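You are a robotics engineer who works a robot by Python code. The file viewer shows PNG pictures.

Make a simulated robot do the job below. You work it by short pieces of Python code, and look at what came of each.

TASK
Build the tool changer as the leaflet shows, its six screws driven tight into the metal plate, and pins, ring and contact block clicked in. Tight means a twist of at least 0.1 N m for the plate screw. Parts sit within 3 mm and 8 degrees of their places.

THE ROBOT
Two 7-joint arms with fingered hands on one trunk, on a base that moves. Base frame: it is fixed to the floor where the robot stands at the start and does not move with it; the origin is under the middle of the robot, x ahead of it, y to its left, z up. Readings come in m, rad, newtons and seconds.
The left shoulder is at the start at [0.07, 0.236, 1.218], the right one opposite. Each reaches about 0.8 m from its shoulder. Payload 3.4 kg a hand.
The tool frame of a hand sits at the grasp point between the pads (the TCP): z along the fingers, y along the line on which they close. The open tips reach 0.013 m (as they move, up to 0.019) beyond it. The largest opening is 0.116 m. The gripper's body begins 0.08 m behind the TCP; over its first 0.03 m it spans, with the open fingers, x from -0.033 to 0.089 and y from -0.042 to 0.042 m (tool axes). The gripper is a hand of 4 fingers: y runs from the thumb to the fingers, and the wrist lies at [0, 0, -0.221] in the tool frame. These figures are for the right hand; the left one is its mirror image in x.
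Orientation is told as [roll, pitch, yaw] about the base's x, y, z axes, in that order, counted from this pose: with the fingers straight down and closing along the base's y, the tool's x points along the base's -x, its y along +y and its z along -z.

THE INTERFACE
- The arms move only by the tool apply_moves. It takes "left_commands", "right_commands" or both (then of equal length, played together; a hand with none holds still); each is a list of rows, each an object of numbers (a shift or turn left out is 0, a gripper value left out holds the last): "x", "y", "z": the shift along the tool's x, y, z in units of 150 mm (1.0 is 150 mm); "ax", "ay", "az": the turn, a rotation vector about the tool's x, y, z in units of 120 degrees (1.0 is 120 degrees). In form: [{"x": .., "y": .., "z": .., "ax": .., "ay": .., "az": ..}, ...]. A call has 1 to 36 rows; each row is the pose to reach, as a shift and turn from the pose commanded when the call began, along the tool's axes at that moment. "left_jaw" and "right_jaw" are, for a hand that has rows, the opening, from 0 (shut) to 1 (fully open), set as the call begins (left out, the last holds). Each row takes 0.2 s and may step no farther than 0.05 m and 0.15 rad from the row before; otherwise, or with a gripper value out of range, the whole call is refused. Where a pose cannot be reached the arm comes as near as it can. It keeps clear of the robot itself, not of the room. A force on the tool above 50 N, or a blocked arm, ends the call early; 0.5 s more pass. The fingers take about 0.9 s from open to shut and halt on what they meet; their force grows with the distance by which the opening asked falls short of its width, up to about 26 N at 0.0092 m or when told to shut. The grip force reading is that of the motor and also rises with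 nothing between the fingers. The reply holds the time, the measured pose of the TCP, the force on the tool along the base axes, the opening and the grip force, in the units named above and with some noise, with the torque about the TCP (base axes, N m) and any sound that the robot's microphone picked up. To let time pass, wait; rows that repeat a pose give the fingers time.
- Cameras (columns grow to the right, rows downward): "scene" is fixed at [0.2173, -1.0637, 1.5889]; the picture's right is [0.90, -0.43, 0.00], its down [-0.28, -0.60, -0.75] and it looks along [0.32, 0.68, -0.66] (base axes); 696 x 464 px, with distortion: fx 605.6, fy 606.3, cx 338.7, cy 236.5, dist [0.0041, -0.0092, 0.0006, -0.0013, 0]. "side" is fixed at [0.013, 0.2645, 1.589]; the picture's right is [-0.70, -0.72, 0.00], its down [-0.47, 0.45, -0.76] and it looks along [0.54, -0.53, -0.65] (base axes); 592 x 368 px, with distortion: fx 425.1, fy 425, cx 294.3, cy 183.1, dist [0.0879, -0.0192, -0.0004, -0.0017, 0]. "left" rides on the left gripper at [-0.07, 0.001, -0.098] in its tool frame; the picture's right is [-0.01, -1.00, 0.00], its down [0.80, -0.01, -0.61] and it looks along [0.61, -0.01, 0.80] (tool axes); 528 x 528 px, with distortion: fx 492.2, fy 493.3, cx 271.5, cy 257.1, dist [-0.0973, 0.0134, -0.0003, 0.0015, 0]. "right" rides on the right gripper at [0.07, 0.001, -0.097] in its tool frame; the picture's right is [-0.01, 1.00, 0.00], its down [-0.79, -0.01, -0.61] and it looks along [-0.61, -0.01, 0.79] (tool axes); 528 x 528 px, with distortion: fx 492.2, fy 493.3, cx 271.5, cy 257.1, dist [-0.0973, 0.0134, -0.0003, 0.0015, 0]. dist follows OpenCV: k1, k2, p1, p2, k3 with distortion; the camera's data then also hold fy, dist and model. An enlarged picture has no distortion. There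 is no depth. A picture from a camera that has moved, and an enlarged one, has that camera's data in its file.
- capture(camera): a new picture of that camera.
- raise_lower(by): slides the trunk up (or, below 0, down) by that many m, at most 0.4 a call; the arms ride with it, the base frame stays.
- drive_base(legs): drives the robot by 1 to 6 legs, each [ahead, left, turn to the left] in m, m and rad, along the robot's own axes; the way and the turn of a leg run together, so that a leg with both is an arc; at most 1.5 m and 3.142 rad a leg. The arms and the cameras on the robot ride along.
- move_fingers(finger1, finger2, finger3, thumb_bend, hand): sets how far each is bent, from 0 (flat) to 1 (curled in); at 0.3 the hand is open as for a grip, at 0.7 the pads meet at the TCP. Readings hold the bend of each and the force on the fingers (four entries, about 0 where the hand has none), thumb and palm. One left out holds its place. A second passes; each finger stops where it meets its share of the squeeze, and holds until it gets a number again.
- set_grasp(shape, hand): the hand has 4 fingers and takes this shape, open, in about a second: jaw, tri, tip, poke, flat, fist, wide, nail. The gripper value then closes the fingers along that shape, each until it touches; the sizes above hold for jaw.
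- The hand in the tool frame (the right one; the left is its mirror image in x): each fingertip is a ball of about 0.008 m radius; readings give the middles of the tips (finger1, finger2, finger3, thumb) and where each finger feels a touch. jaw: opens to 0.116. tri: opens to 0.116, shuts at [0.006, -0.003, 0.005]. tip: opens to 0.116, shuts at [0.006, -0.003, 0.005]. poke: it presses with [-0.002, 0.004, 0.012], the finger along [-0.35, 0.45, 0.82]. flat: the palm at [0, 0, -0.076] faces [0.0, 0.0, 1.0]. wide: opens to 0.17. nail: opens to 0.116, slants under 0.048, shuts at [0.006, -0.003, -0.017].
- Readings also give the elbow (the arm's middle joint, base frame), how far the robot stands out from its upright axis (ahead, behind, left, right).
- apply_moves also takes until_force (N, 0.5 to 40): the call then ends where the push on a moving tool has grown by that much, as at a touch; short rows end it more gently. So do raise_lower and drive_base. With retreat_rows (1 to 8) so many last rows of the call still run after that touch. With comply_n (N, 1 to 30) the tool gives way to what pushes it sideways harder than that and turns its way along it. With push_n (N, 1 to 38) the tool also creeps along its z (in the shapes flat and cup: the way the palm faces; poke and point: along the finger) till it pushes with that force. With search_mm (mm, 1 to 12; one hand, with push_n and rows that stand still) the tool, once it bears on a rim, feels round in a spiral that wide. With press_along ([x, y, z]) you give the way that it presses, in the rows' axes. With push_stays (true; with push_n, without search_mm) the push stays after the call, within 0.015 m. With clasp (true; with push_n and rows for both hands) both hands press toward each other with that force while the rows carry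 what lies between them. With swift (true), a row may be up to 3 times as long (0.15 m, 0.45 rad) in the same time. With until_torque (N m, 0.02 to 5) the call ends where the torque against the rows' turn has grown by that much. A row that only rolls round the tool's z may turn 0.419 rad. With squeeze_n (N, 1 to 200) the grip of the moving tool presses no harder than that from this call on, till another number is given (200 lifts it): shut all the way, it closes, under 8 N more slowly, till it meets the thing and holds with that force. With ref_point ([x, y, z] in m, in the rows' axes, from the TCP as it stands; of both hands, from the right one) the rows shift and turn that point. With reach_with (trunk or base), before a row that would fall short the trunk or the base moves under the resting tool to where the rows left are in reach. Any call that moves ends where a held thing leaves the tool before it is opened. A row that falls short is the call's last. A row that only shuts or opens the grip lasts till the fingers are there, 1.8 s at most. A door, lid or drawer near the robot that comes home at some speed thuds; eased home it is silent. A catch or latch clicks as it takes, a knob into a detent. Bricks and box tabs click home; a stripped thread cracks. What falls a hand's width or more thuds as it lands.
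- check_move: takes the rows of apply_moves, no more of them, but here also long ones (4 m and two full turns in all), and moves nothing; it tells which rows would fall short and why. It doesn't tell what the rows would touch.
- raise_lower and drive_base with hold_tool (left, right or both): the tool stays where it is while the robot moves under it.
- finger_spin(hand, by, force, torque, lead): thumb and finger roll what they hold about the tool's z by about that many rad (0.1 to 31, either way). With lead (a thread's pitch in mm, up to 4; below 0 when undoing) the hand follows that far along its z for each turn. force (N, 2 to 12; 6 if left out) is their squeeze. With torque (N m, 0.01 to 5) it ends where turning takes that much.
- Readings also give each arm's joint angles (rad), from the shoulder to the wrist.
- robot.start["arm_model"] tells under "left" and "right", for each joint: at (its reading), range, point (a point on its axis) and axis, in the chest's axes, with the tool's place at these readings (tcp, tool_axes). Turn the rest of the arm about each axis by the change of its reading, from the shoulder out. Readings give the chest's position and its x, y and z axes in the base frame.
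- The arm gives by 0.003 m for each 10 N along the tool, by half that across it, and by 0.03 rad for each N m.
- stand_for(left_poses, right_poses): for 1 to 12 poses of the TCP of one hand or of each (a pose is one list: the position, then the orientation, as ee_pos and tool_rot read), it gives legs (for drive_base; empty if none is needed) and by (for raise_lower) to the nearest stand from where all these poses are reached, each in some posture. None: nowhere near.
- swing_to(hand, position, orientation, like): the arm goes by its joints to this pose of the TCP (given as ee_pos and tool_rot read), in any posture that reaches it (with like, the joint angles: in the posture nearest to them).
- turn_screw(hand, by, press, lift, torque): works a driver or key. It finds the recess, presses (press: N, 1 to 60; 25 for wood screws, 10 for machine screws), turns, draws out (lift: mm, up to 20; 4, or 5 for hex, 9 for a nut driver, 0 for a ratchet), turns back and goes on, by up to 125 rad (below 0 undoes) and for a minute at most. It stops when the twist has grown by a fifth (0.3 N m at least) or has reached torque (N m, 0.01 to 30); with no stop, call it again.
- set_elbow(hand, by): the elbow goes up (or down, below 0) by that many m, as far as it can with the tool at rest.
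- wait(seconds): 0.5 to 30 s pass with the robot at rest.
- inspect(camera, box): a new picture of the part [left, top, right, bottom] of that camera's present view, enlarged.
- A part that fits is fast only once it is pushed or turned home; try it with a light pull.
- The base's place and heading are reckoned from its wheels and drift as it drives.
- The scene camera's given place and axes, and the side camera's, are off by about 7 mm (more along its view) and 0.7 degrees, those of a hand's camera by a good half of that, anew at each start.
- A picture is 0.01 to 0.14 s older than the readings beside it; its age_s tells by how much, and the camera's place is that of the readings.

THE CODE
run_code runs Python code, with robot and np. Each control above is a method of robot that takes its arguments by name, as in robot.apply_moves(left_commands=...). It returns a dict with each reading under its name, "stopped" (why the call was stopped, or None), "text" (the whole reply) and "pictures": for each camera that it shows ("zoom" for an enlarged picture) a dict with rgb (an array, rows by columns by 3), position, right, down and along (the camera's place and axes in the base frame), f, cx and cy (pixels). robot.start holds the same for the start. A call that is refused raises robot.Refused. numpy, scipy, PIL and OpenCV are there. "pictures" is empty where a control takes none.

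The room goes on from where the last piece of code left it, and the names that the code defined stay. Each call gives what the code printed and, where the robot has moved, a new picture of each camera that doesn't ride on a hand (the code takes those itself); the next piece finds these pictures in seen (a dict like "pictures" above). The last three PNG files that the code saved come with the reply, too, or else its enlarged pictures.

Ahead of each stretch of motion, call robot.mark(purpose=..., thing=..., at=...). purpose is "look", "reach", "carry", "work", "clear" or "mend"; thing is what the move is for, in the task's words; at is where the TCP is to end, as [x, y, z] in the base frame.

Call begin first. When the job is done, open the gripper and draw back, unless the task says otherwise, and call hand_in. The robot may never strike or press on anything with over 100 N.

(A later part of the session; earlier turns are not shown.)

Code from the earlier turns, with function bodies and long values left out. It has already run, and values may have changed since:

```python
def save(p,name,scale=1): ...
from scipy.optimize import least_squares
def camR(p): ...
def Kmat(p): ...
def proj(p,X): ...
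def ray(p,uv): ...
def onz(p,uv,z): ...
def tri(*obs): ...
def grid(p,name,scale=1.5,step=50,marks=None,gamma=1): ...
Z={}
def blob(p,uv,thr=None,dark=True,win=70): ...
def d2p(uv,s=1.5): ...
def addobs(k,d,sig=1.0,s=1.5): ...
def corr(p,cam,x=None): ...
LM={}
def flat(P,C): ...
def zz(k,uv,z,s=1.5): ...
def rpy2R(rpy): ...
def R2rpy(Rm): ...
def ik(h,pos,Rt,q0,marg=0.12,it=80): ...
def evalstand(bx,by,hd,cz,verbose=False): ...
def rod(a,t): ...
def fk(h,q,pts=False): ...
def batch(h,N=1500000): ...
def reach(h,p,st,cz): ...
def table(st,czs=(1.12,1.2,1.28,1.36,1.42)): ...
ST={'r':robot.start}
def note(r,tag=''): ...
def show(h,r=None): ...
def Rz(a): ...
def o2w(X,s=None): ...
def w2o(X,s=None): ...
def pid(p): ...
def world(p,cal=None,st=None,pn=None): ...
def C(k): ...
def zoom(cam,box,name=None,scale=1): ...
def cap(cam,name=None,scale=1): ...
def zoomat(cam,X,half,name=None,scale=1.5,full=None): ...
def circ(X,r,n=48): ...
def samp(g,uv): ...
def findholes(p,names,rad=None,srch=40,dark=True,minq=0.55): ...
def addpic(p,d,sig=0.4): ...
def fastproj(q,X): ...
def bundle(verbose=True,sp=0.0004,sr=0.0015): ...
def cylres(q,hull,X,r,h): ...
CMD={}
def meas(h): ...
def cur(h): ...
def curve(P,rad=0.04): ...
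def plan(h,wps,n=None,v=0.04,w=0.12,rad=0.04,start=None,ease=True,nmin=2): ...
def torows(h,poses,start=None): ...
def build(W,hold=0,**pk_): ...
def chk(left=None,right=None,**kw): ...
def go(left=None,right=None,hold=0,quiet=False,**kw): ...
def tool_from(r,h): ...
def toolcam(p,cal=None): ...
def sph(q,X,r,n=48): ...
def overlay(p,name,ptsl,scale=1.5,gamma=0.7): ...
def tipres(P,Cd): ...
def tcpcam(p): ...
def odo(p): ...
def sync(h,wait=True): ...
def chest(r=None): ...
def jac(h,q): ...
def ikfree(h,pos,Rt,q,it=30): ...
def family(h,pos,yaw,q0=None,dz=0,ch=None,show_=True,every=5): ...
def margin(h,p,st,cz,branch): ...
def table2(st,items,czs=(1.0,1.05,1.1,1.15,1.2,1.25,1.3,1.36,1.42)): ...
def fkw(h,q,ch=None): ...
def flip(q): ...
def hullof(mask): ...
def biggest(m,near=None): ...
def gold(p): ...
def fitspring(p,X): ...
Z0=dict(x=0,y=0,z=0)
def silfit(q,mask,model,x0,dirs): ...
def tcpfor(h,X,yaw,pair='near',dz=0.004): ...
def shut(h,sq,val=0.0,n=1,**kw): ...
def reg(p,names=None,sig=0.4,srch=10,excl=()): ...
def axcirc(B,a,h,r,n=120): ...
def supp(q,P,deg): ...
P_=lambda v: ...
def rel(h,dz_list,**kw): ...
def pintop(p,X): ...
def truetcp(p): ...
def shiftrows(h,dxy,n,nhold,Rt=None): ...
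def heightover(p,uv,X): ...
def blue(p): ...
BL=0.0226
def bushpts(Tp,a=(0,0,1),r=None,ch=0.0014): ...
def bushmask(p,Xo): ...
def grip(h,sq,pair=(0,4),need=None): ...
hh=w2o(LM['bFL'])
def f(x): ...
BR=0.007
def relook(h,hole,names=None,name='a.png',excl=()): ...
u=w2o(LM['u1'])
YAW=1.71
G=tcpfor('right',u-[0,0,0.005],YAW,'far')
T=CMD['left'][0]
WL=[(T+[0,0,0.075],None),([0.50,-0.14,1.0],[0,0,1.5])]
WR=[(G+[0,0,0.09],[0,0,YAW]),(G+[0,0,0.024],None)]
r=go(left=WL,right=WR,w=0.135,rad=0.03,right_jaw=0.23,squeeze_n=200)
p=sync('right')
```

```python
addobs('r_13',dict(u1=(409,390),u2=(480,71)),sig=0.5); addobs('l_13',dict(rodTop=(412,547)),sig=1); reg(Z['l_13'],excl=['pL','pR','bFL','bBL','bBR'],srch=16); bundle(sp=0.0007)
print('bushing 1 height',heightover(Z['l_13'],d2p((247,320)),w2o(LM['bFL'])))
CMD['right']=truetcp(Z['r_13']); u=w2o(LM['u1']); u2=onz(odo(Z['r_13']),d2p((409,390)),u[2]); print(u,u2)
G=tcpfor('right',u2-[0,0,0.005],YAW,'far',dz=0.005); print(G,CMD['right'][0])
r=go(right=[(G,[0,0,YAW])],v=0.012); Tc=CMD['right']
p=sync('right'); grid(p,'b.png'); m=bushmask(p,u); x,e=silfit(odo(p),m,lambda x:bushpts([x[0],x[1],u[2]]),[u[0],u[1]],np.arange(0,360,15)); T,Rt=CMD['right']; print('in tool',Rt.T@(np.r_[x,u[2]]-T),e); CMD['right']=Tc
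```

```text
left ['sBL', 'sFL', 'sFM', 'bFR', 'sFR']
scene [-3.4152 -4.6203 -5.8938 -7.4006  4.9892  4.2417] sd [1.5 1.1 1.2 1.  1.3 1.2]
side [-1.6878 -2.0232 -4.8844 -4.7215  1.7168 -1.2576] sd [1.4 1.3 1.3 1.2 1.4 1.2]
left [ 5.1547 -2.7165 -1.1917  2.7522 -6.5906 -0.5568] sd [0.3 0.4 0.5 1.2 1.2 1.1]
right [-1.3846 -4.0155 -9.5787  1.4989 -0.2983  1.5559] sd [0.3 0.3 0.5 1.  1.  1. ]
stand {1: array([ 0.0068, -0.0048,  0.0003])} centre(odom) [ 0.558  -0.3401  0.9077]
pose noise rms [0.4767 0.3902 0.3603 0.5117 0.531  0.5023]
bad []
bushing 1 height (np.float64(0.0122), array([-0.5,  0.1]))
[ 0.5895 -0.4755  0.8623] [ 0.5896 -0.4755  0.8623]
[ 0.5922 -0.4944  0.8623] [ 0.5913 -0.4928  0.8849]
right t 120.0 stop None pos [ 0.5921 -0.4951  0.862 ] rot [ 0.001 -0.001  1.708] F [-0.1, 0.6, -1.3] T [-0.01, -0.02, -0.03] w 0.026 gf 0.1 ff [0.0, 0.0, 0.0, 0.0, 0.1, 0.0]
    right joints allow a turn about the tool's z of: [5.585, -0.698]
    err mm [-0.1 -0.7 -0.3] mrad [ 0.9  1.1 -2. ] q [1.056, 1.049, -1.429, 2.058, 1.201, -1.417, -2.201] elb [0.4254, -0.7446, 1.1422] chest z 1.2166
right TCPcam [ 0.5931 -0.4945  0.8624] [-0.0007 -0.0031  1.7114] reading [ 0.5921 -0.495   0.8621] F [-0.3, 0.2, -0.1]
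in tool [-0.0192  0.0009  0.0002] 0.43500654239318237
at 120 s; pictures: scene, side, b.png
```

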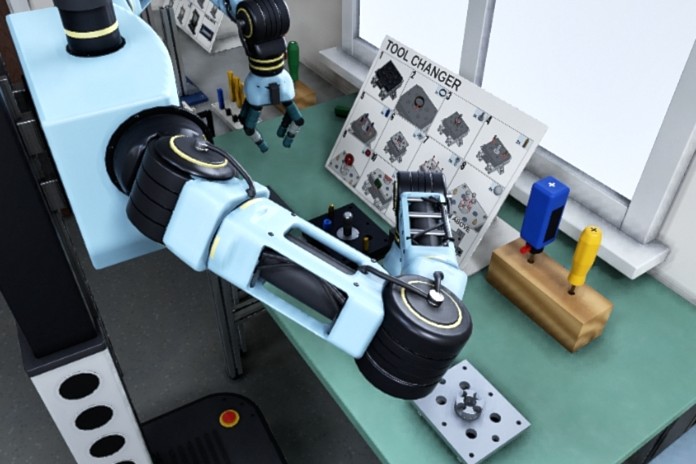

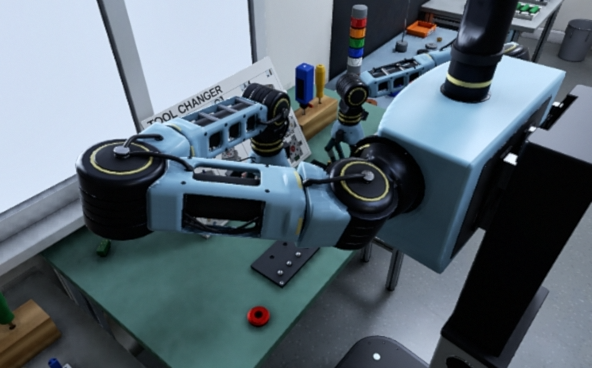

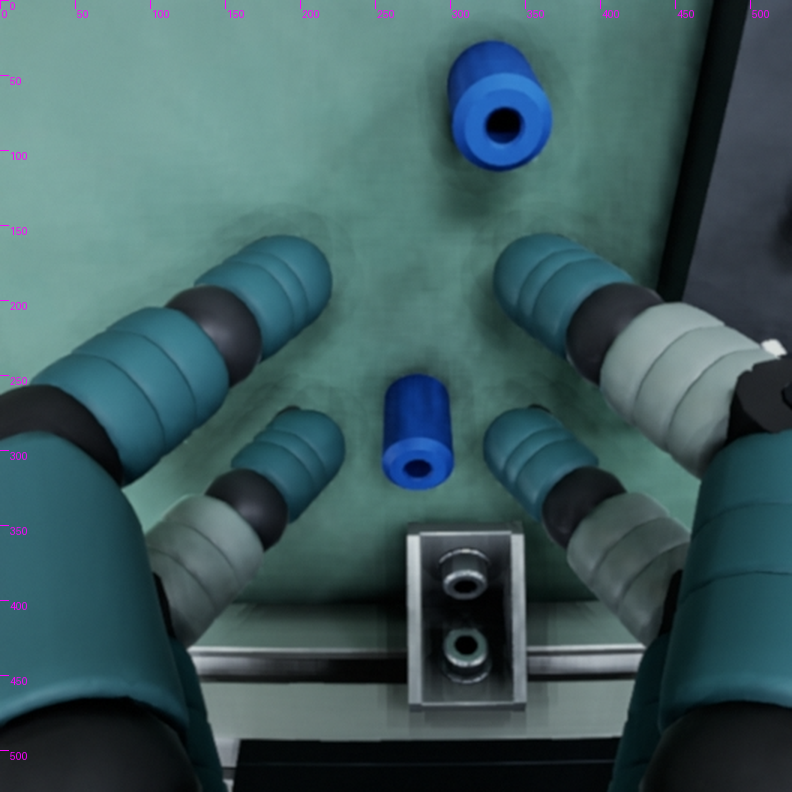

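```python
r=grip('right',8,pair=(1,2))
YAW=0.14; T,Rt=CMD['right']; hh=w2o(LM['bFR']); H=tcpfor('right',hh+[0,0,0.005+0.0176],YAW,'far',dz=0.005); print(H)
W=[(T+[0,0,0.112],None),([H[0],H[1],0.974],[0,0,YAW]),(H,None)]
chk(right=W+[(H-[0,0,0.02],None)],w=0.135)
robot.mark(purpose='carry',thing='bushing',at=list(H))
r=go(right=W,rad=0.02,v=0.03,w=0.135)
p=sync('right'); grid(p,'a.png',gamma=0.6); Z['r_14']=p
Z['l_14']=zoomat('left',LM['bFR']+[0,0,0.015],0.035); grid(Z['l_14'],'b.png',gamma=0.8)
Z['si_14']=zoomat('side',LM['bFR']+[0,0,0.015],0.04); grid(Z['si_14'],'c.png',gamma=0.6)
Z['r_14b']=zoomat('right',LM['bFR']+[0,0,0.014],0.02)
```

```text
right t 122.1 stop None pos [ 0.5921 -0.495   0.8622] rot [ 0.001 -0.003  1.708] F [0.6, 0.0, -1.1] T [0.04, 0.0, 0.02] w 0.0012 gf 8.6 ff [0.0, 7.3, 7.4, 0.1, 0.0, 0.0]
    right joints allow a turn about the tool's z of: [5.585, -0.698]
   tips [[0.0186, 0.0073, 0.0043], [-0.0191, 0.0122, 0.0038], [-0.019, -0.0126, 0.0033], [0.018, -0.0034, 0.0039]] touch [None, [-0.0201, 0.0062, 0.0046], [-0.0197, -0.0062, 0.004], None]
[ 0.5218 -0.3766  0.9353]
18 rows: every row is in reach
right fingertips at the last pose, as now bent (base frame): [[0.502, -0.372, 0.911], [0.539, -0.361, 0.911], [0.542, -0.386, 0.911], [0.504, -0.383, 0.911]]
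right t 126.4 stop None pos [ 0.5195 -0.3775  0.9348] rot [0.002 0.006 0.136] F [0.4, -0.1, -1.1] T [0.0, 0.0, 0.0] w 0.0012 gf 7.8 ff [0.0, 7.2, 7.3, 0.0, 0.0, 0.0]
    right joints allow a turn about the tool's z of: [3.316, -2.793]
    err mm [-2.3 -0.9 -0.5] mrad [ 1.2  6.2 -4. ] q [1.159, 0.724, -1.395, 2.262, 1.272, -1.686, -0.152] elb [0.486, -0.6788, 1.1309] chest z 1.2164
right TCPcam [ 0.5214 -0.3764  0.936 ] [-0.001   0.004   0.1384] reading [ 0.5198 -0.3774  0.9349] F [-0.5, -0.2, 1.1]
at 127 s; pictures: scene, side, a.png, b.png, c.png
```

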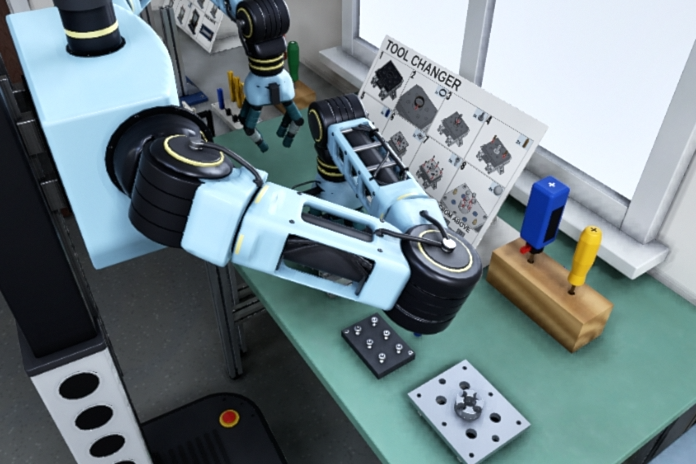

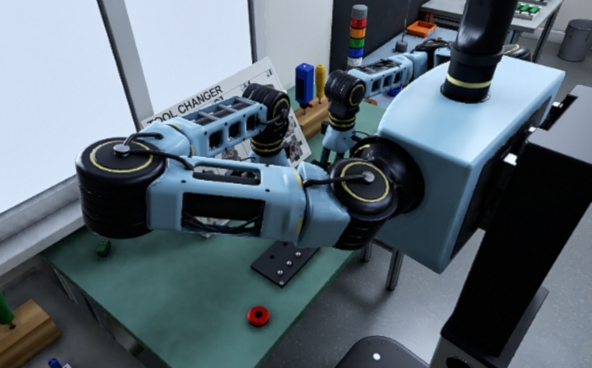

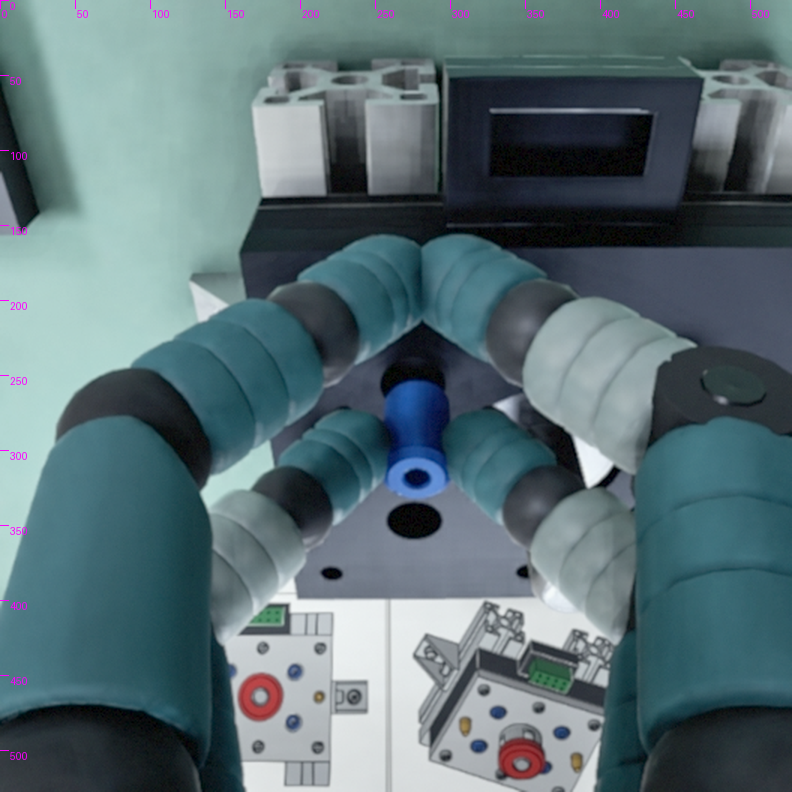

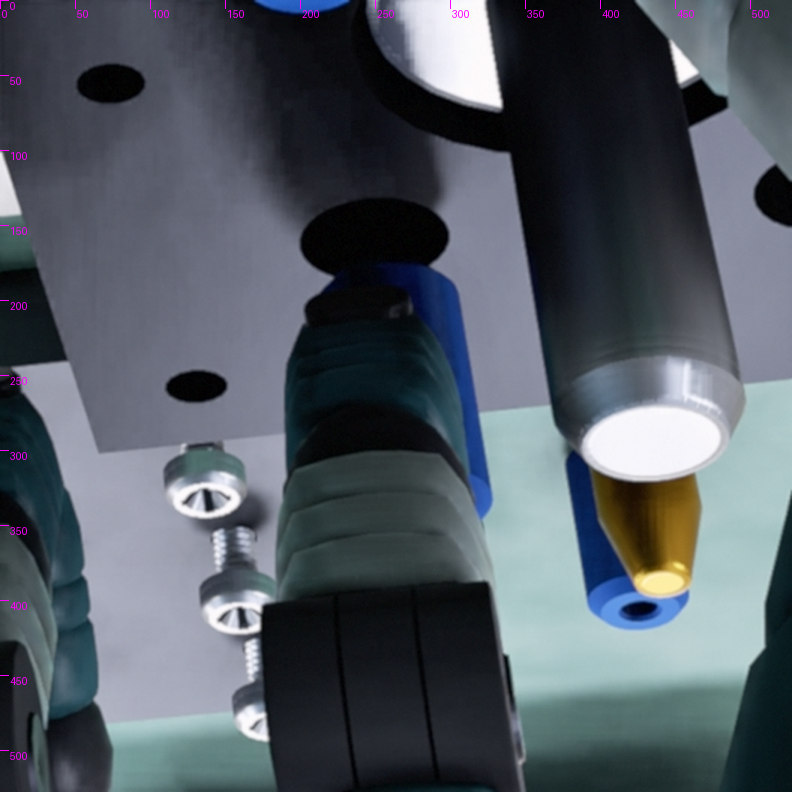

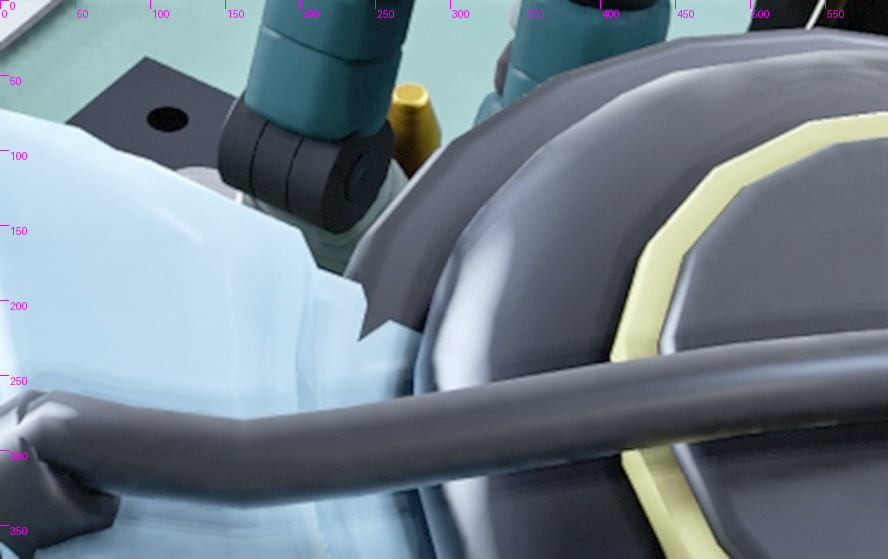

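```python
addobs('l_14',dict(rodTop=(654,441),pinRtop=(662,581)),sig=1)
reg(Z['l_14'],excl=['pL','pR','bFL']); reg(Z['r_14'],excl=['pL','pR','bFL','bFR']); d=findholes(Z['r_14b'],['bFR','bBR'],srch=10,minq=0.4); print(list(d)); addpic(Z['r_14b'],d,1.0)
bundle(False,sp=0.0007); hh=w2o(LM['bFR'])
def fitbush(pz,hh,others=(),x0=None,degs=(60,75,90,105,120,215,230,250,270,290,310,325),prior=None):
    q=odo(pz); hull=hullof(bushmask(pz,hh+[0,0,0.028]))
    def f(x):
        a=[x[3],x[4],1]; P=bushpts(x[:3],a)
        out=[0.6*(supp(q,P,d)-(hull@[np.cos(np.radians(d)),np.sin(np.radians(d))]).max()+0.5) for d in degs]
        for pp,deg,val in others:
            sg=np.sign(np.cos(np.radians(deg))+np.sin(np.radians(deg))); out.append(sg*supp(odo(pp),P,deg)-P_(val))
        out+=[x[3]/0.03,x[4]/0.03]
        if prior is not None: out+=list((x[:3]-prior[0])/prior[1])
        return np.array(out)
    s=least_squares(f,[*hh[:2],hh[2]+0.028,0,0],x_scale=1e-3); a=np.array([s.x[3],s.x[4],1]); Bm=s.x[:3]-a/np.linalg.norm(a)*BL
    print('top',s.x,s.fun.round(1),'bottom-hole',Bm-hh); overlay(pz,'a.png',[proj(q,circ(hh,0.0073)),proj(q,bushpts(s.x[:3],a)[::3])],gamma=0.5); return s.x[:3],Bm
CMD['right']=truetcp(Z['r_14']); T,Rt=CMD['right']
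Tp,Bm=fitbush(Z['r_14b'],hh,[(Z['l_14'],270,262),(Z['l_14'],0,493)]); off=Bm-T; print(Rt.T@(Tp-T))
overlay(Z['l_14'],'b.png',[proj(odo(Z['l_14']),circ(hh,0.0073)),proj(odo(Z['l_14']),bushpts(Tp,Tp-Bm)[::3])])
```

```text
left ['sFM', 'bFR', 'sFR']
right ['sBM', 'bBR', 'sBR']
['bFR']
top [ 0.5415 -0.3733  0.9365  0.046  -0.0102] [ 0.  -0.   0.1  0.  -0.2  0.1  0.1 -0.2 -0.3 -0.  -0.1 -0.2 -0.3 -0.5  1.5 -0.3] bottom-hole [-0.0003  0.0009  0.0062]
[-0.021   0.0006 -0.0006]
at 127 s; pictures: a.png, b.png
```

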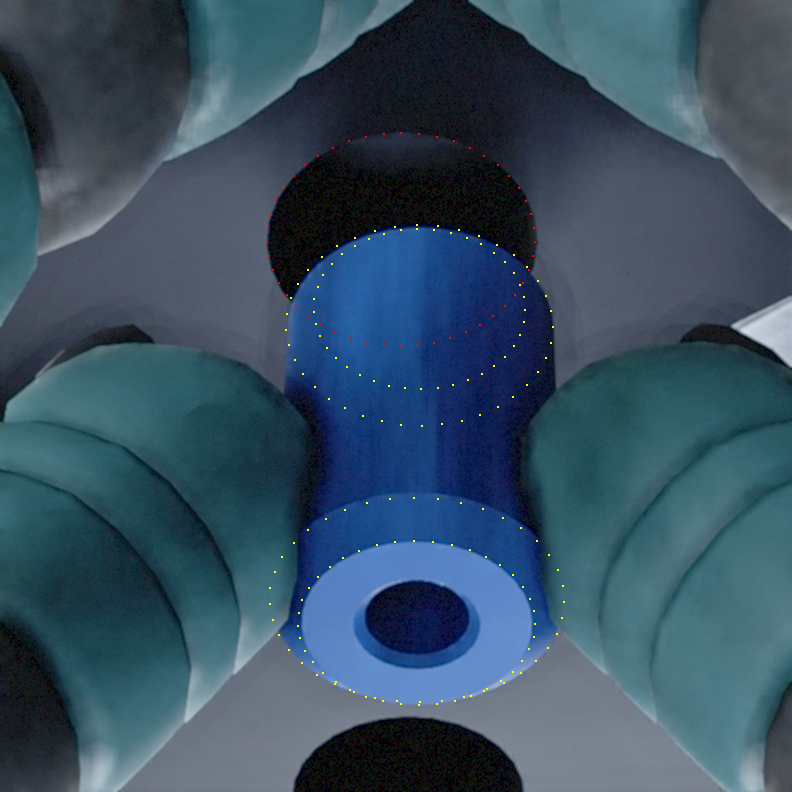

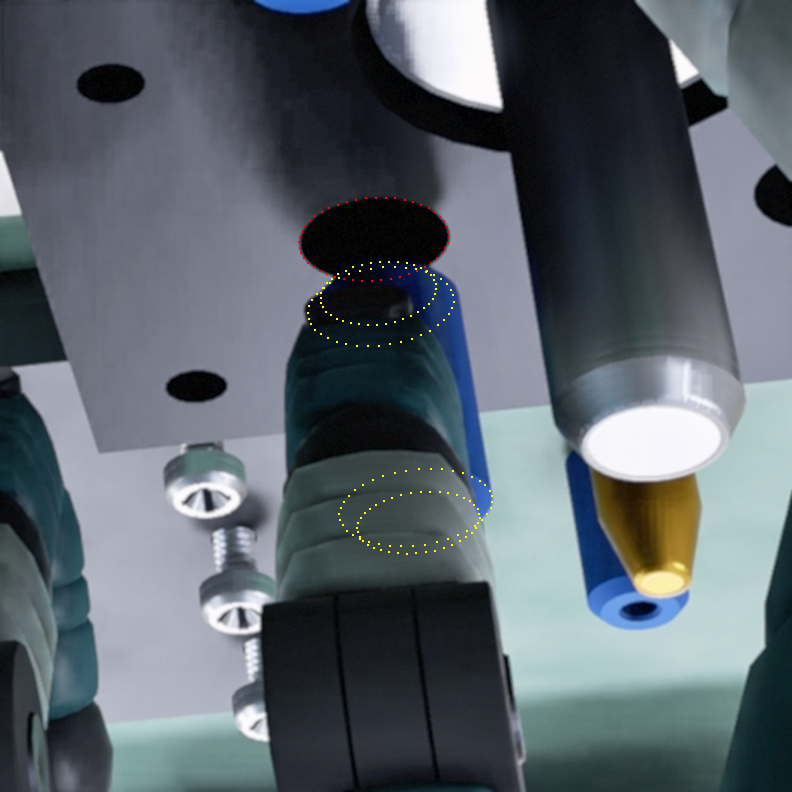

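```python
dxy=np.array([-0.0004,-0.0009,0])
r=go(right=[(T+dxy+[0,0,-0.003],None),(T+dxy+[0,0,-0.016],None)],v=0.0025,rad=0.002,ease=False,until_force=4)
p=sync('right'); print('bottom at',CMD['right'][0]+off,'hole',hh); print(ST['r'].get('right_touch'))
grid(zoomat('right',LM['bFR']+[0,0,0.01],0.02),'a.png',gamma=0.6); grid(zoomat('left',LM['bFR']+[0,0,0.012],0.025),'b.png',gamma=0.7)
```

```text
right t 129.2 stop stopped in row 7 (right hand): the force on the tool changed by as much as was asked; the commanded pose now lies on the row's line, as far along as the tool got pos [ 0.5227 -0.3766  0.9222] rot [0.001 0.004 0.137] F [-2.3, -0.4, 0.5] T [0.04, -0.05, 0.02] w 0.0013 gf 8.1 ff [0.0, 8.2, 8.5, 0.1, 0.0, 0.0]
    right joints allow a turn about the tool's z of: [3.316, -2.793] | stopped in row 7 (right hand): the force on the tool changed by as much as was asked; the commanded pose now lies on the row's line, as far along as the tool got
    err mm [2.3 1.1 2.2] mrad [ 2.1  0.4 -1.9] q [1.134, 0.728, -1.417, 2.248, 1.232, -1.66, -0.169] elb [0.4823, -0.6794, 1.1259] chest z 1.217
right TCPcam [ 0.5224 -0.3773  0.9226] [0.0002 0.0009 0.1385] reading [ 0.5223 -0.3768  0.9222] F [-0.2, -0.4, 1.4]
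bottom at [ 0.542  -0.3736  0.9006] hole [ 0.5407 -0.3739  0.9077]
[None, [-0.0203, 0.0078, 0.0043], [-0.02, -0.006, 0.0054], None]
at 130 s; pictures: scene, side, a.png, b.png
```

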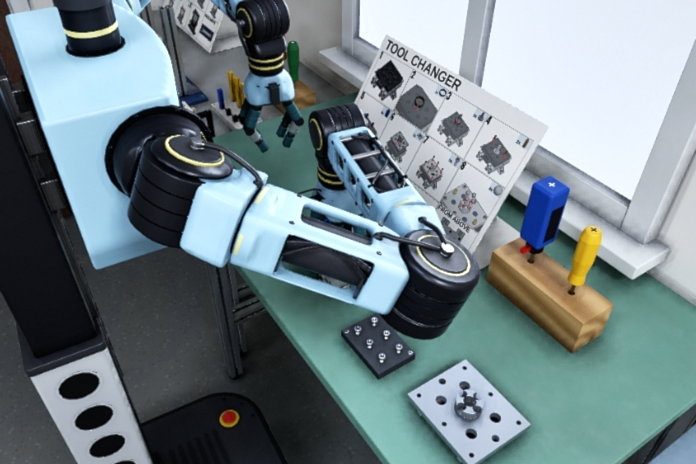

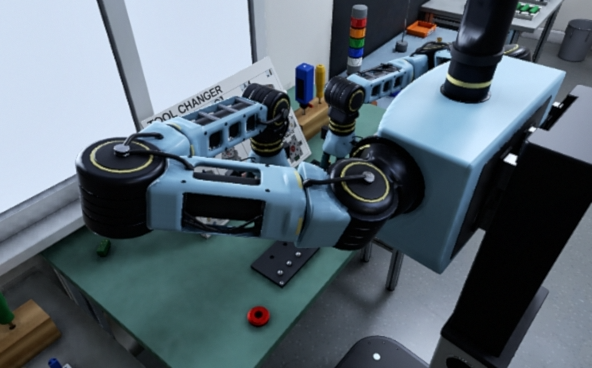

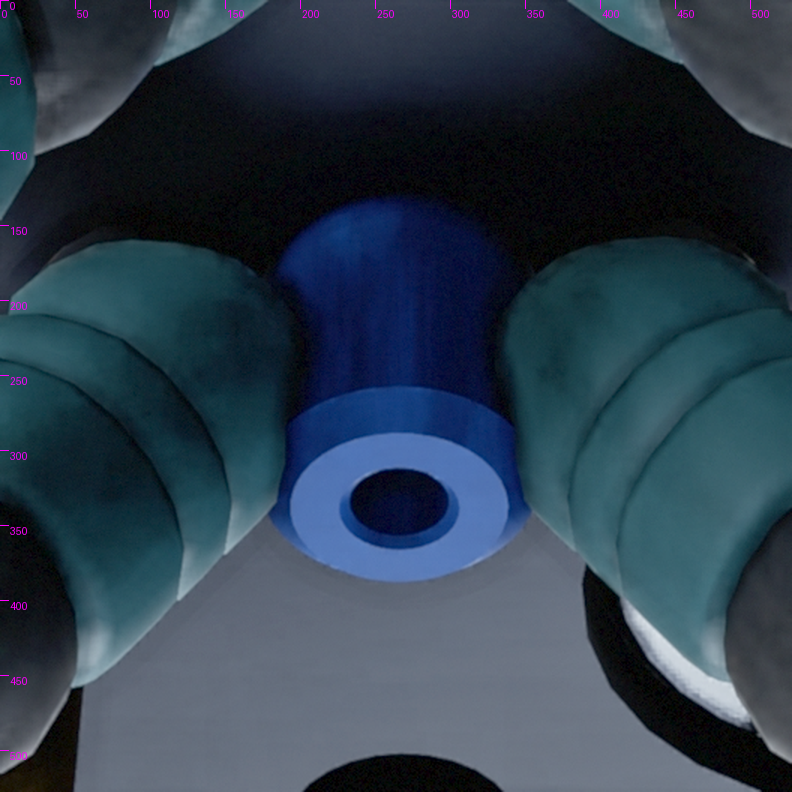

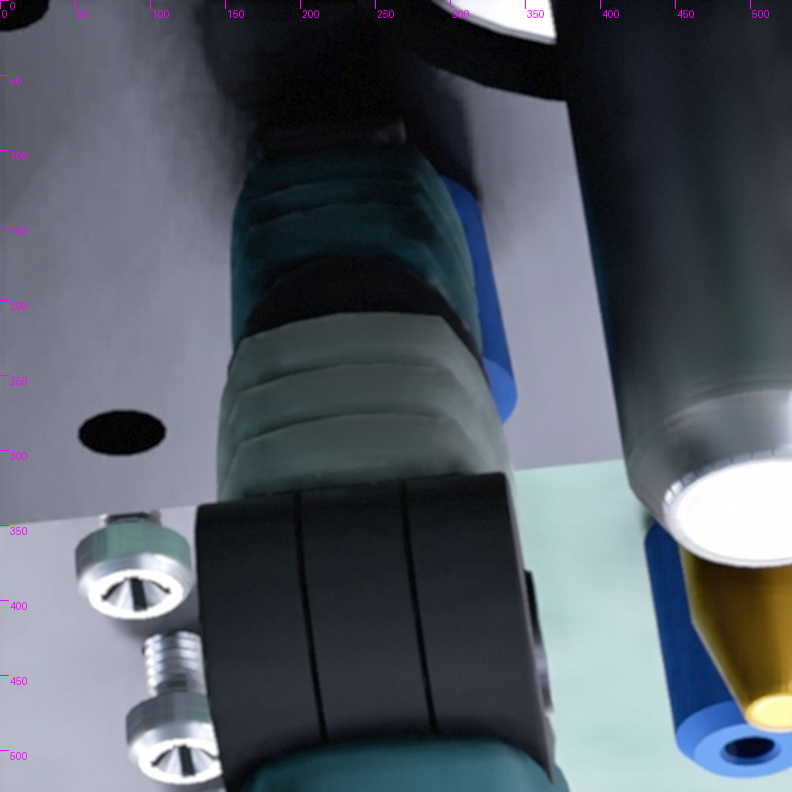

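```python
T,Rt=CMD['right']
robot.mark(purpose='clear',thing='bushing',at=list(T+[0,0,0.05]))
r=note(robot.apply_moves(right_commands=[Z0]*2,right_jaw=0.23),'open'); show('right')
u=w2o(LM['u2']); YAW=0.14; G=tcpfor('right',u-[0,0,0.005],YAW,'near',dz=0.005); print(u,G)
W=[(T+[0,0,0.055],None),(G+[0,0,0.11],[0,0,YAW]),(G+[0,0,0.024],None)]
chk(right=W+[(G,None)])
robot.mark(purpose='reach',thing='bushing',at=list(G))
r=go(right=W,rad=0.025)
p=sync('right'); grid(p,'a.png',gamma=0.8); Z['r_15']=p
Z['l_15']=zoomat('left',LM['bFR']+[0,0,0.012],0.035); grid(Z['l_15'],'b.png',gamma=0.8)
def approach_bush(h,pz,u,yaw,pair,dz,depth=0.005):
    m=bushmask(pz,u); x,e=silfit(odo(pz),m,lambda x:bushpts([x[0],x[1],u[2]]),[u[0],u[1]],np.arange(0,360,15)); ub=np.r_[x,u[2]]; print('bushing',ub,e)
    G=tcpfor(h,ub-[0,0,depth],yaw,pair,dz); r=go(**{h:[(G,[0,0,yaw] if np.ndim(yaw)==0 else yaw)]},v=0.012); Tc=CMD[h]
    p=sync(h); grid(p,'c.png'); m=bushmask(p,ub); x,e=silfit(odo(p),m,lambda x:bushpts([x[0],x[1],u[2]]),[u[0],u[1]],np.arange(0,360,15)); T,Rt=CMD[h]; it=Rt.T@(np.r_[x,u[2]]-T); print('in tool',it,e); CMD[h]=Tc; return it
it=approach_bush('right',p,u,YAW,'near',0.005)
```

```text
right t 131.5 stop None pos [ 0.5219 -0.3789  0.9226] rot [-0.001  0.003  0.136] F [0.4, 0.3, 2.4] T [-0.07, -0.03, -0.02] w 0.0274 gf 0.1 ff [0.1, 0.0, 2.2, 0.0, 0.0, 0.1]
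    right joints allow a turn about the tool's z of: [3.316, -2.793]
[ 0.5869 -0.5419  0.8623] [ 0.6057 -0.5392  0.8623]
10 rows: every row is in reach
right fingertips at the last pose, as now bent (base frame): [[0.583, -0.521, 0.857], [0.621, -0.516, 0.857], [0.627, -0.56, 0.856], [0.589, -0.563, 0.856]]
right t 134.8 stop None pos [ 0.6053 -0.5378  0.8841] rot [ 0.002 -0.003  0.137] F [-0.2, 0.1, 0.3] T [-0.02, 0.01, 0.03] w 0.0265 gf 0.0 ff [0.0, 0.1, 0.0, 0.1, 0.0, 0.1]
    right joints allow a turn about the tool's z of: [3.84, -2.269]
    err mm [-0.4  1.4 -2.2] mrad [ 2.4 -2.7 -3. ] q [1.058, 1.169, -1.347, 2.053, 1.278, -1.436, -0.768] elb [0.4031, -0.7662, 1.1558] chest z 1.2154
right TCPcam [ 0.6059 -0.5385  0.885 ] [ 0.0009 -0.0028  0.1403] reading [ 0.6052 -0.5376  0.8841] F [0.5, -0.4, 0.0]
bushing [ 0.5868 -0.5413  0.8623] 1.1456759160836327
right t 136.5 stop None pos [ 0.604  -0.5398  0.8624] rot [ 0.002 -0.001  0.137] F [0.2, 0.4, -0.3] T [0.0, 0.0, 0.03] w 0.0265 gf 0.1 ff [0.0, 0.0, 0.0, 0.0, 0.0, 0.1]
    right joints allow a turn about the tool's z of: [3.84, -2.269]
    err mm [-1.7 -1.1  0.1] mrad [ 2.1 -0.7 -3. ] q [1.018, 1.15, -1.37, 2.018, 1.236, -1.389, -0.773] elb [0.4028, -0.7613, 1.1473] chest z 1.2154
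right TCPcam [ 0.6061 -0.5386  0.8631] [-0.0005 -0.004   0.1392] reading [ 0.604  -0.5397  0.8623] F [0.2, -0.3, -0.4]
in tool [0.0188 0.0001 0.0007] 0.9110145383639292
at 137 s; pictures: scene, side, a.png, b.png, c.png
```

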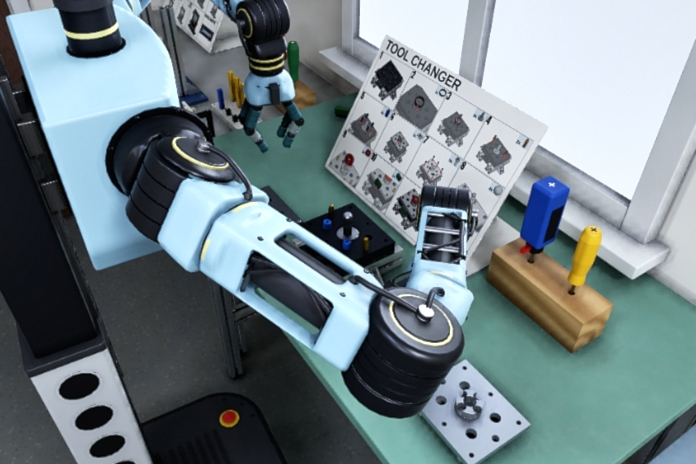

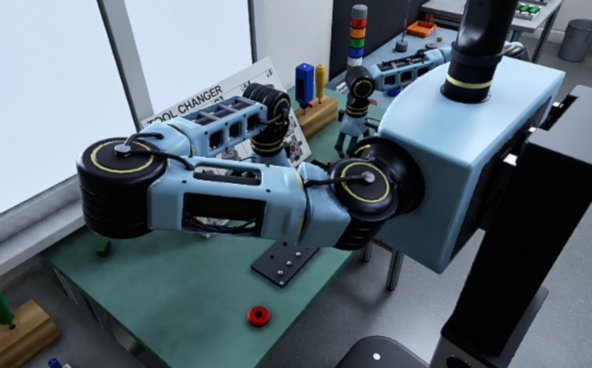

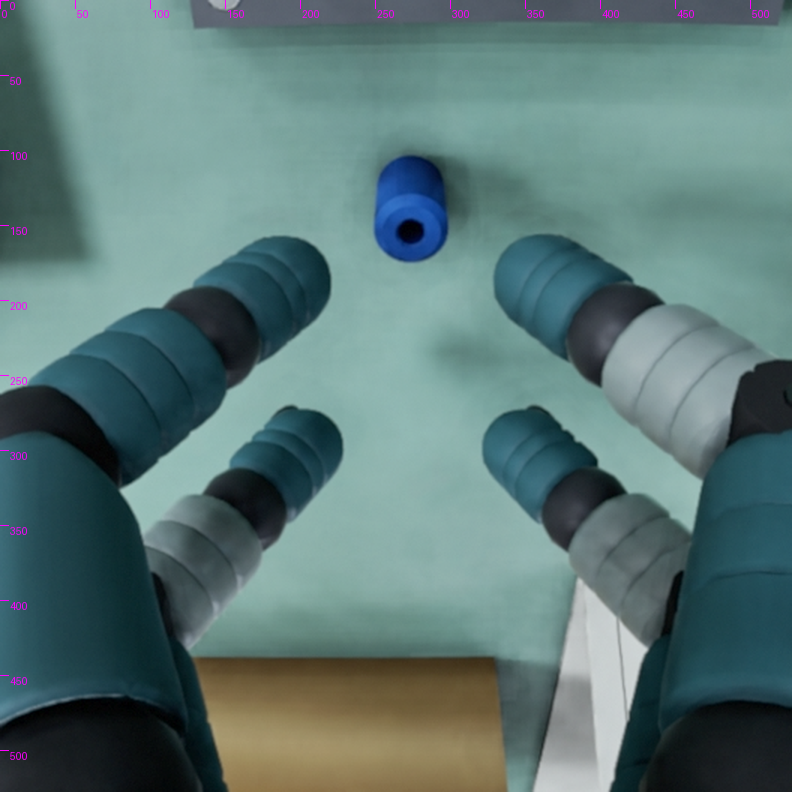

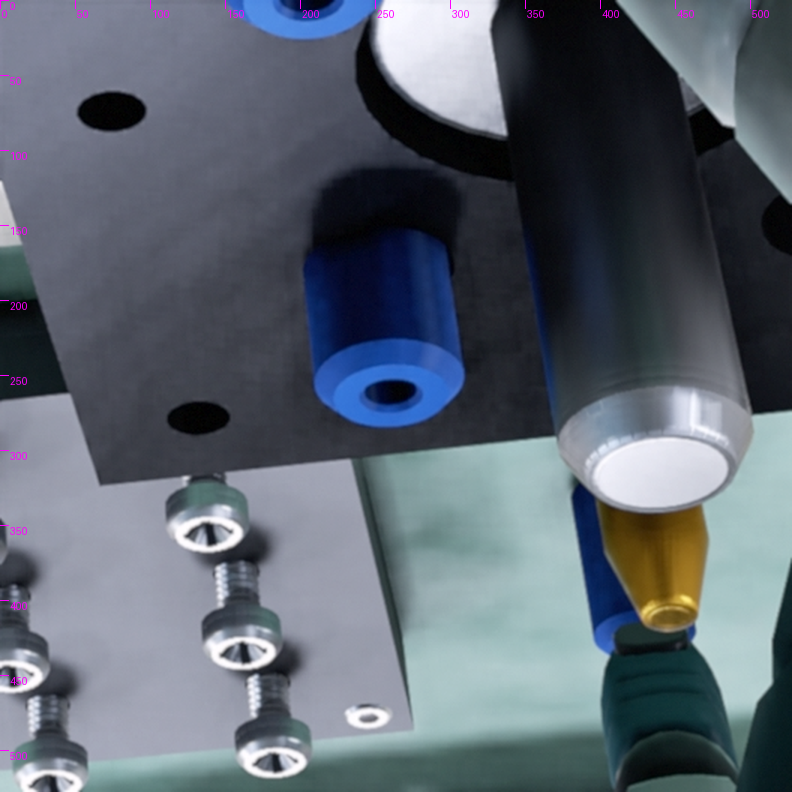

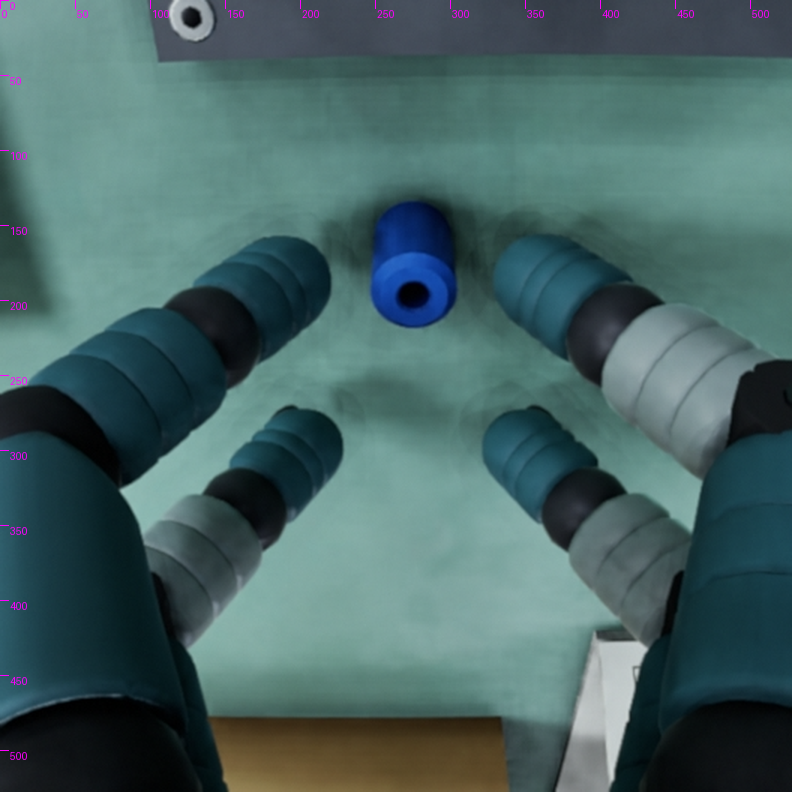

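```python
print('bushing 2 height',heightover(Z['l_15'],d2p((390,392)),w2o(LM['bFR'])))
r=grip('right',8)
T,Rt=CMD['right']; hh=w2o(LM['bBL']); H=tcpfor('right',hh+[0,0,0.005+0.0183],YAW,'near',dz=0.005); print(H)
W=[(T+[0,0,0.125],None),([H[0]+0.004,H[1],0.988],[0,0,YAW]),(H,None)]
chk(right=W+[(H-[0,0,0.02],None)])
robot.mark(purpose='carry',thing='bushing',at=list(H))
r=go(right=W,rad=0.025,v=0.033)
p=sync('right'); grid(p,'a.png',gamma=0.6); Z['r_16']=p
Z['l_16']=zoomat('left',LM['bBL']+[0,0,0.015],0.035); grid(Z['l_16'],'b.png',gamma=0.8)
Z['r_16b']=zoomat('right',LM['bBL']+[0,0,0.014],0.02); grid(Z['r_16b'],'c.png',gamma=0.6)
```

```text
bushing 2 height (np.float64(0.0124), array([ 0.7, -0.1]))
right t 138.9 stop None pos [ 0.6041 -0.5397  0.8623] rot [ 0.002 -0.003  0.137] F [-0.2, -0.2, -0.6] T [0.0, 0.03, 0.02] w 0.0044 gf 8.2 ff [7.0, 0.1, 0.1, 0.1, 7.2, 0.1]
    right joints allow a turn about the tool's z of: [3.84, -2.269]
   tips [[0.0195, 0.0135, 0.0041], [-0.0187, 0.0072, 0.0045], [-0.0184, -0.0043, 0.0051], [0.0188, -0.0109, 0.0041]] touch [[0.0175, 0.0086, 0.004], None, None, [0.0192, -0.0048, 0.0058]]
[ 0.5943 -0.3035  0.936 ]
13 rows: every row is in reach
right fingertips at the last pose, as now bent (base frame): [[0.573, -0.293, 0.912], [0.611, -0.295, 0.912], [0.613, -0.306, 0.911], [0.576, -0.318, 0.912]]
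right t 143.0 stop None pos [ 0.5919 -0.3038  0.9384] rot [-0.004  0.004  0.138] F [0.1, -1.1, 0.0] T [-0.02, -0.01, 0.0] w 0.0032 gf 8.2 ff [7.0, 0.0, 0.1, 0.1, 7.0, 0.0]
    right joints allow a turn about the tool's z of: [3.316, -2.618]
    err mm [-2.4 -0.3  2.4] mrad [-4.5  3.4 -2. ] q [1.246, 0.417, -1.403, 1.843, 1.292, -1.681, -0.264] elb [0.5235, -0.6023, 1.134] chest z 1.2133
right TCPcam [ 0.5939 -0.3054  0.9386] [-0.0055  0.0014  0.1396] reading [ 0.592  -0.304   0.9385] F [-0.9, 0.1, 0.7]
at 143 s; pictures: scene, side, a.png, b.png, c.png
```

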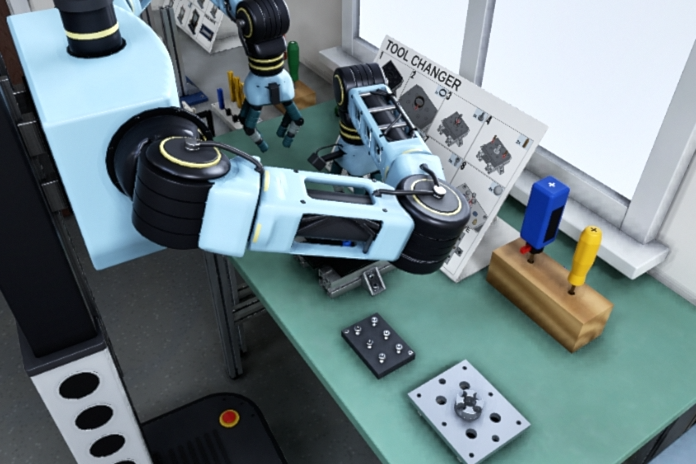

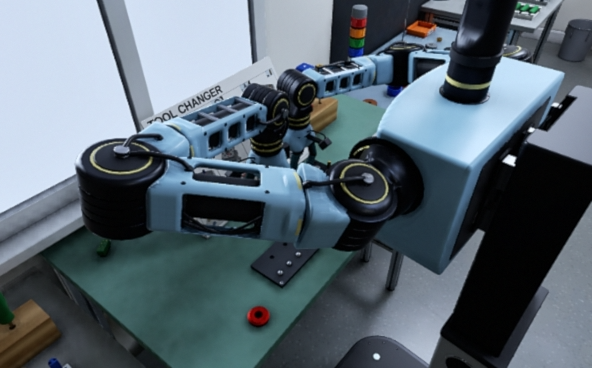

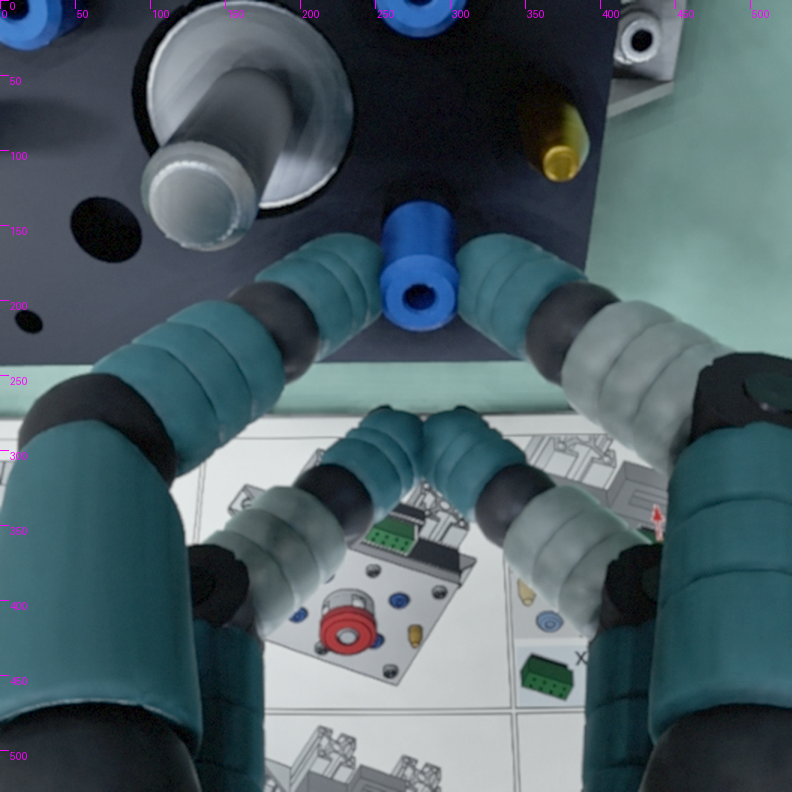

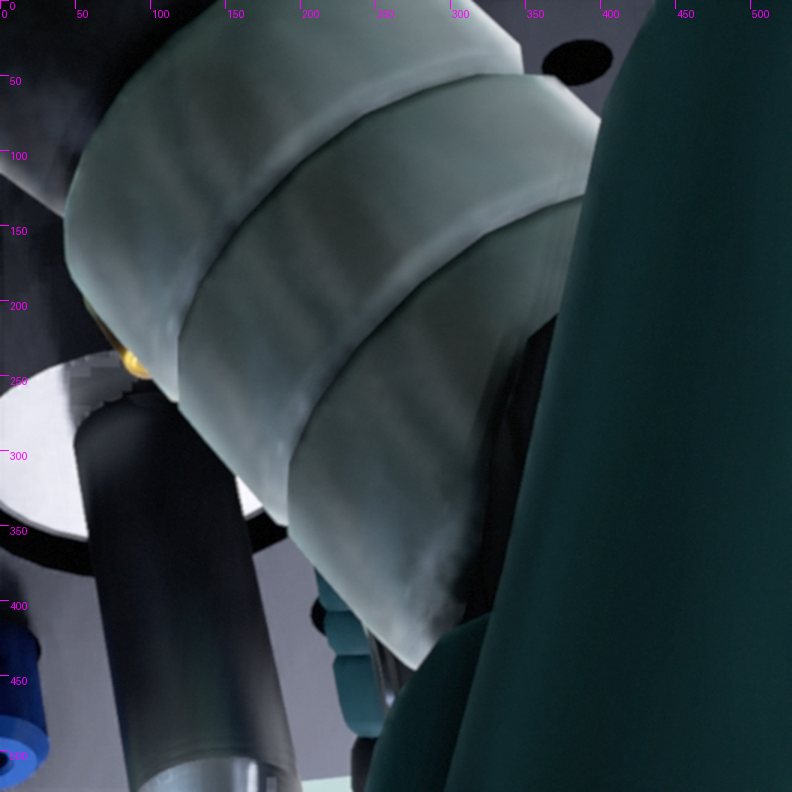

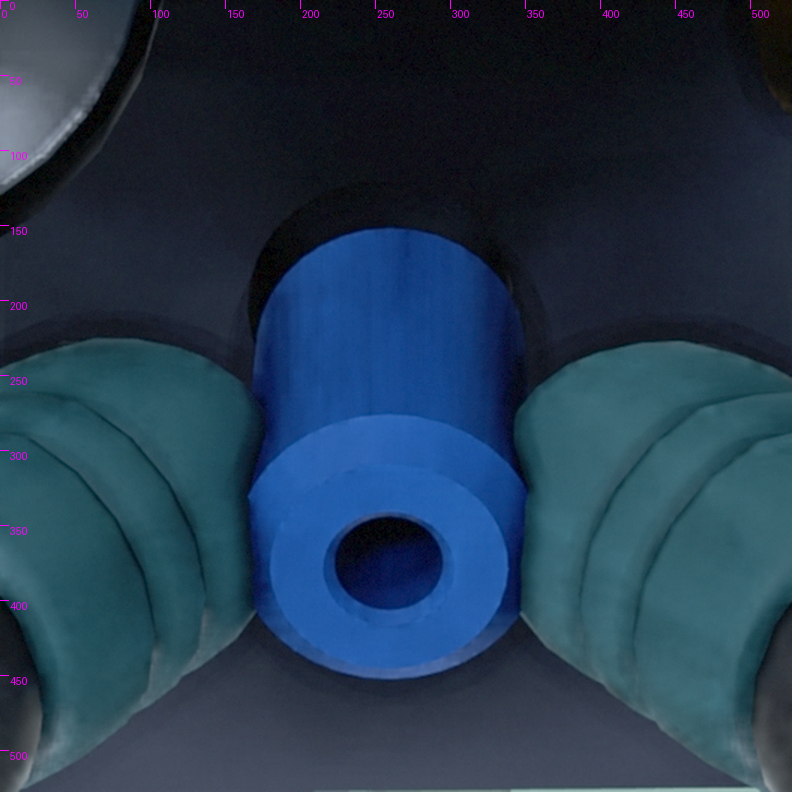

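```python
addobs('r_16',dict(rodTop=(194,200),pinLtop=(560,163)),sig=0.7)
reg(Z['r_16'],excl=['pL','pR','bFL','bFR','bBL']); d=findholes(Z['r_16b'],['bBL'],srch=10,minq=0.3); print(list(d))
bundle(False,sp=0.0007); hh=w2o(LM['bBL']); CMD['right']=truetcp(Z['r_16']); T,Rt=CMD['right']; print(T)
pr=T+Rt@np.array([0.0188,0.001,0.0])
Tp,Bm=fitbush(Z['r_16b'],hh,prior=(pr,np.array([0.001,0.002,0.001]))); off=Bm-T; print(Rt.T@(Tp-T))
```

```text
right ['bBR', 'sBR']
[]
[ 0.5928 -0.3048  0.9385]
top [ 0.5742 -0.3055  0.9404  0.0699  0.0291] [-1.1  1.2 -0.9 -0.7  0.3  0.3 -0.2 -0.8 -0.1 -0.3 -0.   0.3  2.3  1.   0.1  0.5  1.9] bottom-hole [-0.0029  0.0001  0.0101]
[ 0.0186  0.0019 -0.0019]
at 143 s; pictures: a.png
```

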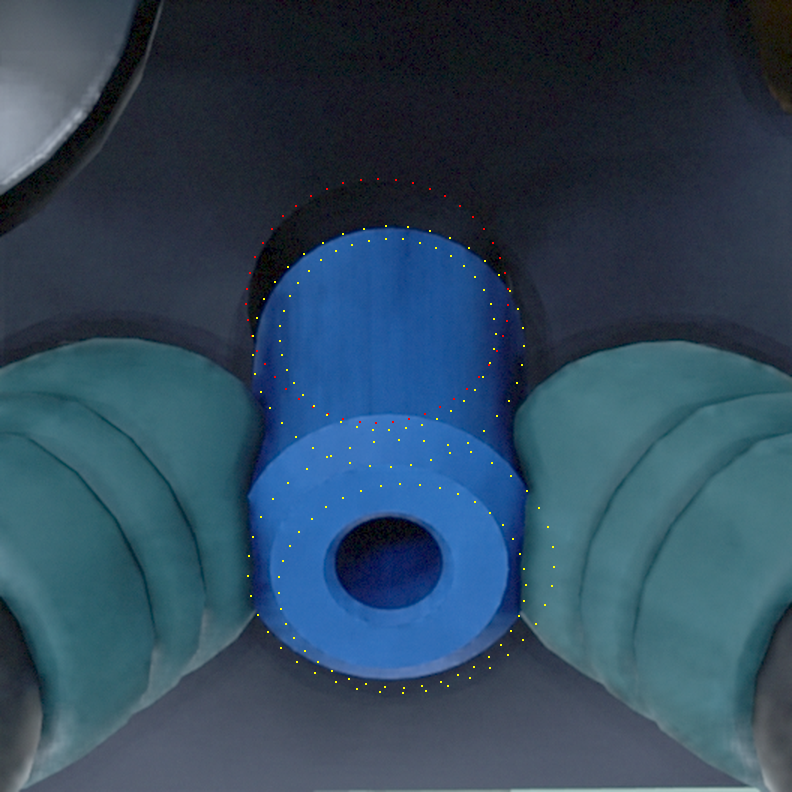

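```python
def fitbush2(pz,hh,face,sil,prior):
    """face: (l,r,t,b) of the flat top; sil: dict deg->pixel of the lower rim (display px)"""
    q=odo(pz)
    def f(x):
        a=[x[3],x[4],1]; F=axcirc(x[:3],a,0,0.0055); Lo=axcirc(x[:3],a,-BL+0.0014,BR)
        out=[(supp(q,F,0)-supp(q,F,180))/2-P_((face[0]+face[1])/2),(supp(q,F,90)-supp(q,F,270))/2-P_((face[2]+face[3])/2)]
        for deg,val in sil.items(): out.append(np.sign(np.cos(np.radians(deg))+np.sin(np.radians(deg)))*supp(q,Lo,deg)-P_(val))
        return np.array(out+[x[3]/0.04,x[4]/0.04]+list((x[:3]-prior[0])/prior[1]))
    s=least_squares(f,[*hh[:2],hh[2]+0.028,0,0],x_scale=1e-3); a=np.array([s.x[3],s.x[4],1]); Bm=s.x[:3]-a/np.linalg.norm(a)*BL
    print('top',s.x,s.fun.round(1),'bottom-hole',Bm-hh); overlay(pz,'a.png',[proj(q,circ(hh,0.0073)),proj(q,bushpts(s.x[:3],a)[::3])],gamma=0.5); return s.x[:3],Bm
Tp,Bm=fitbush2(Z['r_16b'],hh,(270,508,464,667),{270:227,0:525,180:255},(pr,np.array([0.001,0.002,0.0007]))); off=Bm-T; print(Rt.T@(Tp-T))
```

```text
top [ 0.5741 -0.3061  0.9389  0.0239 -0.0093] [ 0.  -0.1  0.  -0.5  0.5  0.6 -0.2 -0.   0.2  0.6] bottom-hole [-0.002   0.0003  0.0086]
[ 0.0188  0.0013 -0.0004]
at 143 s; pictures: a.png
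```

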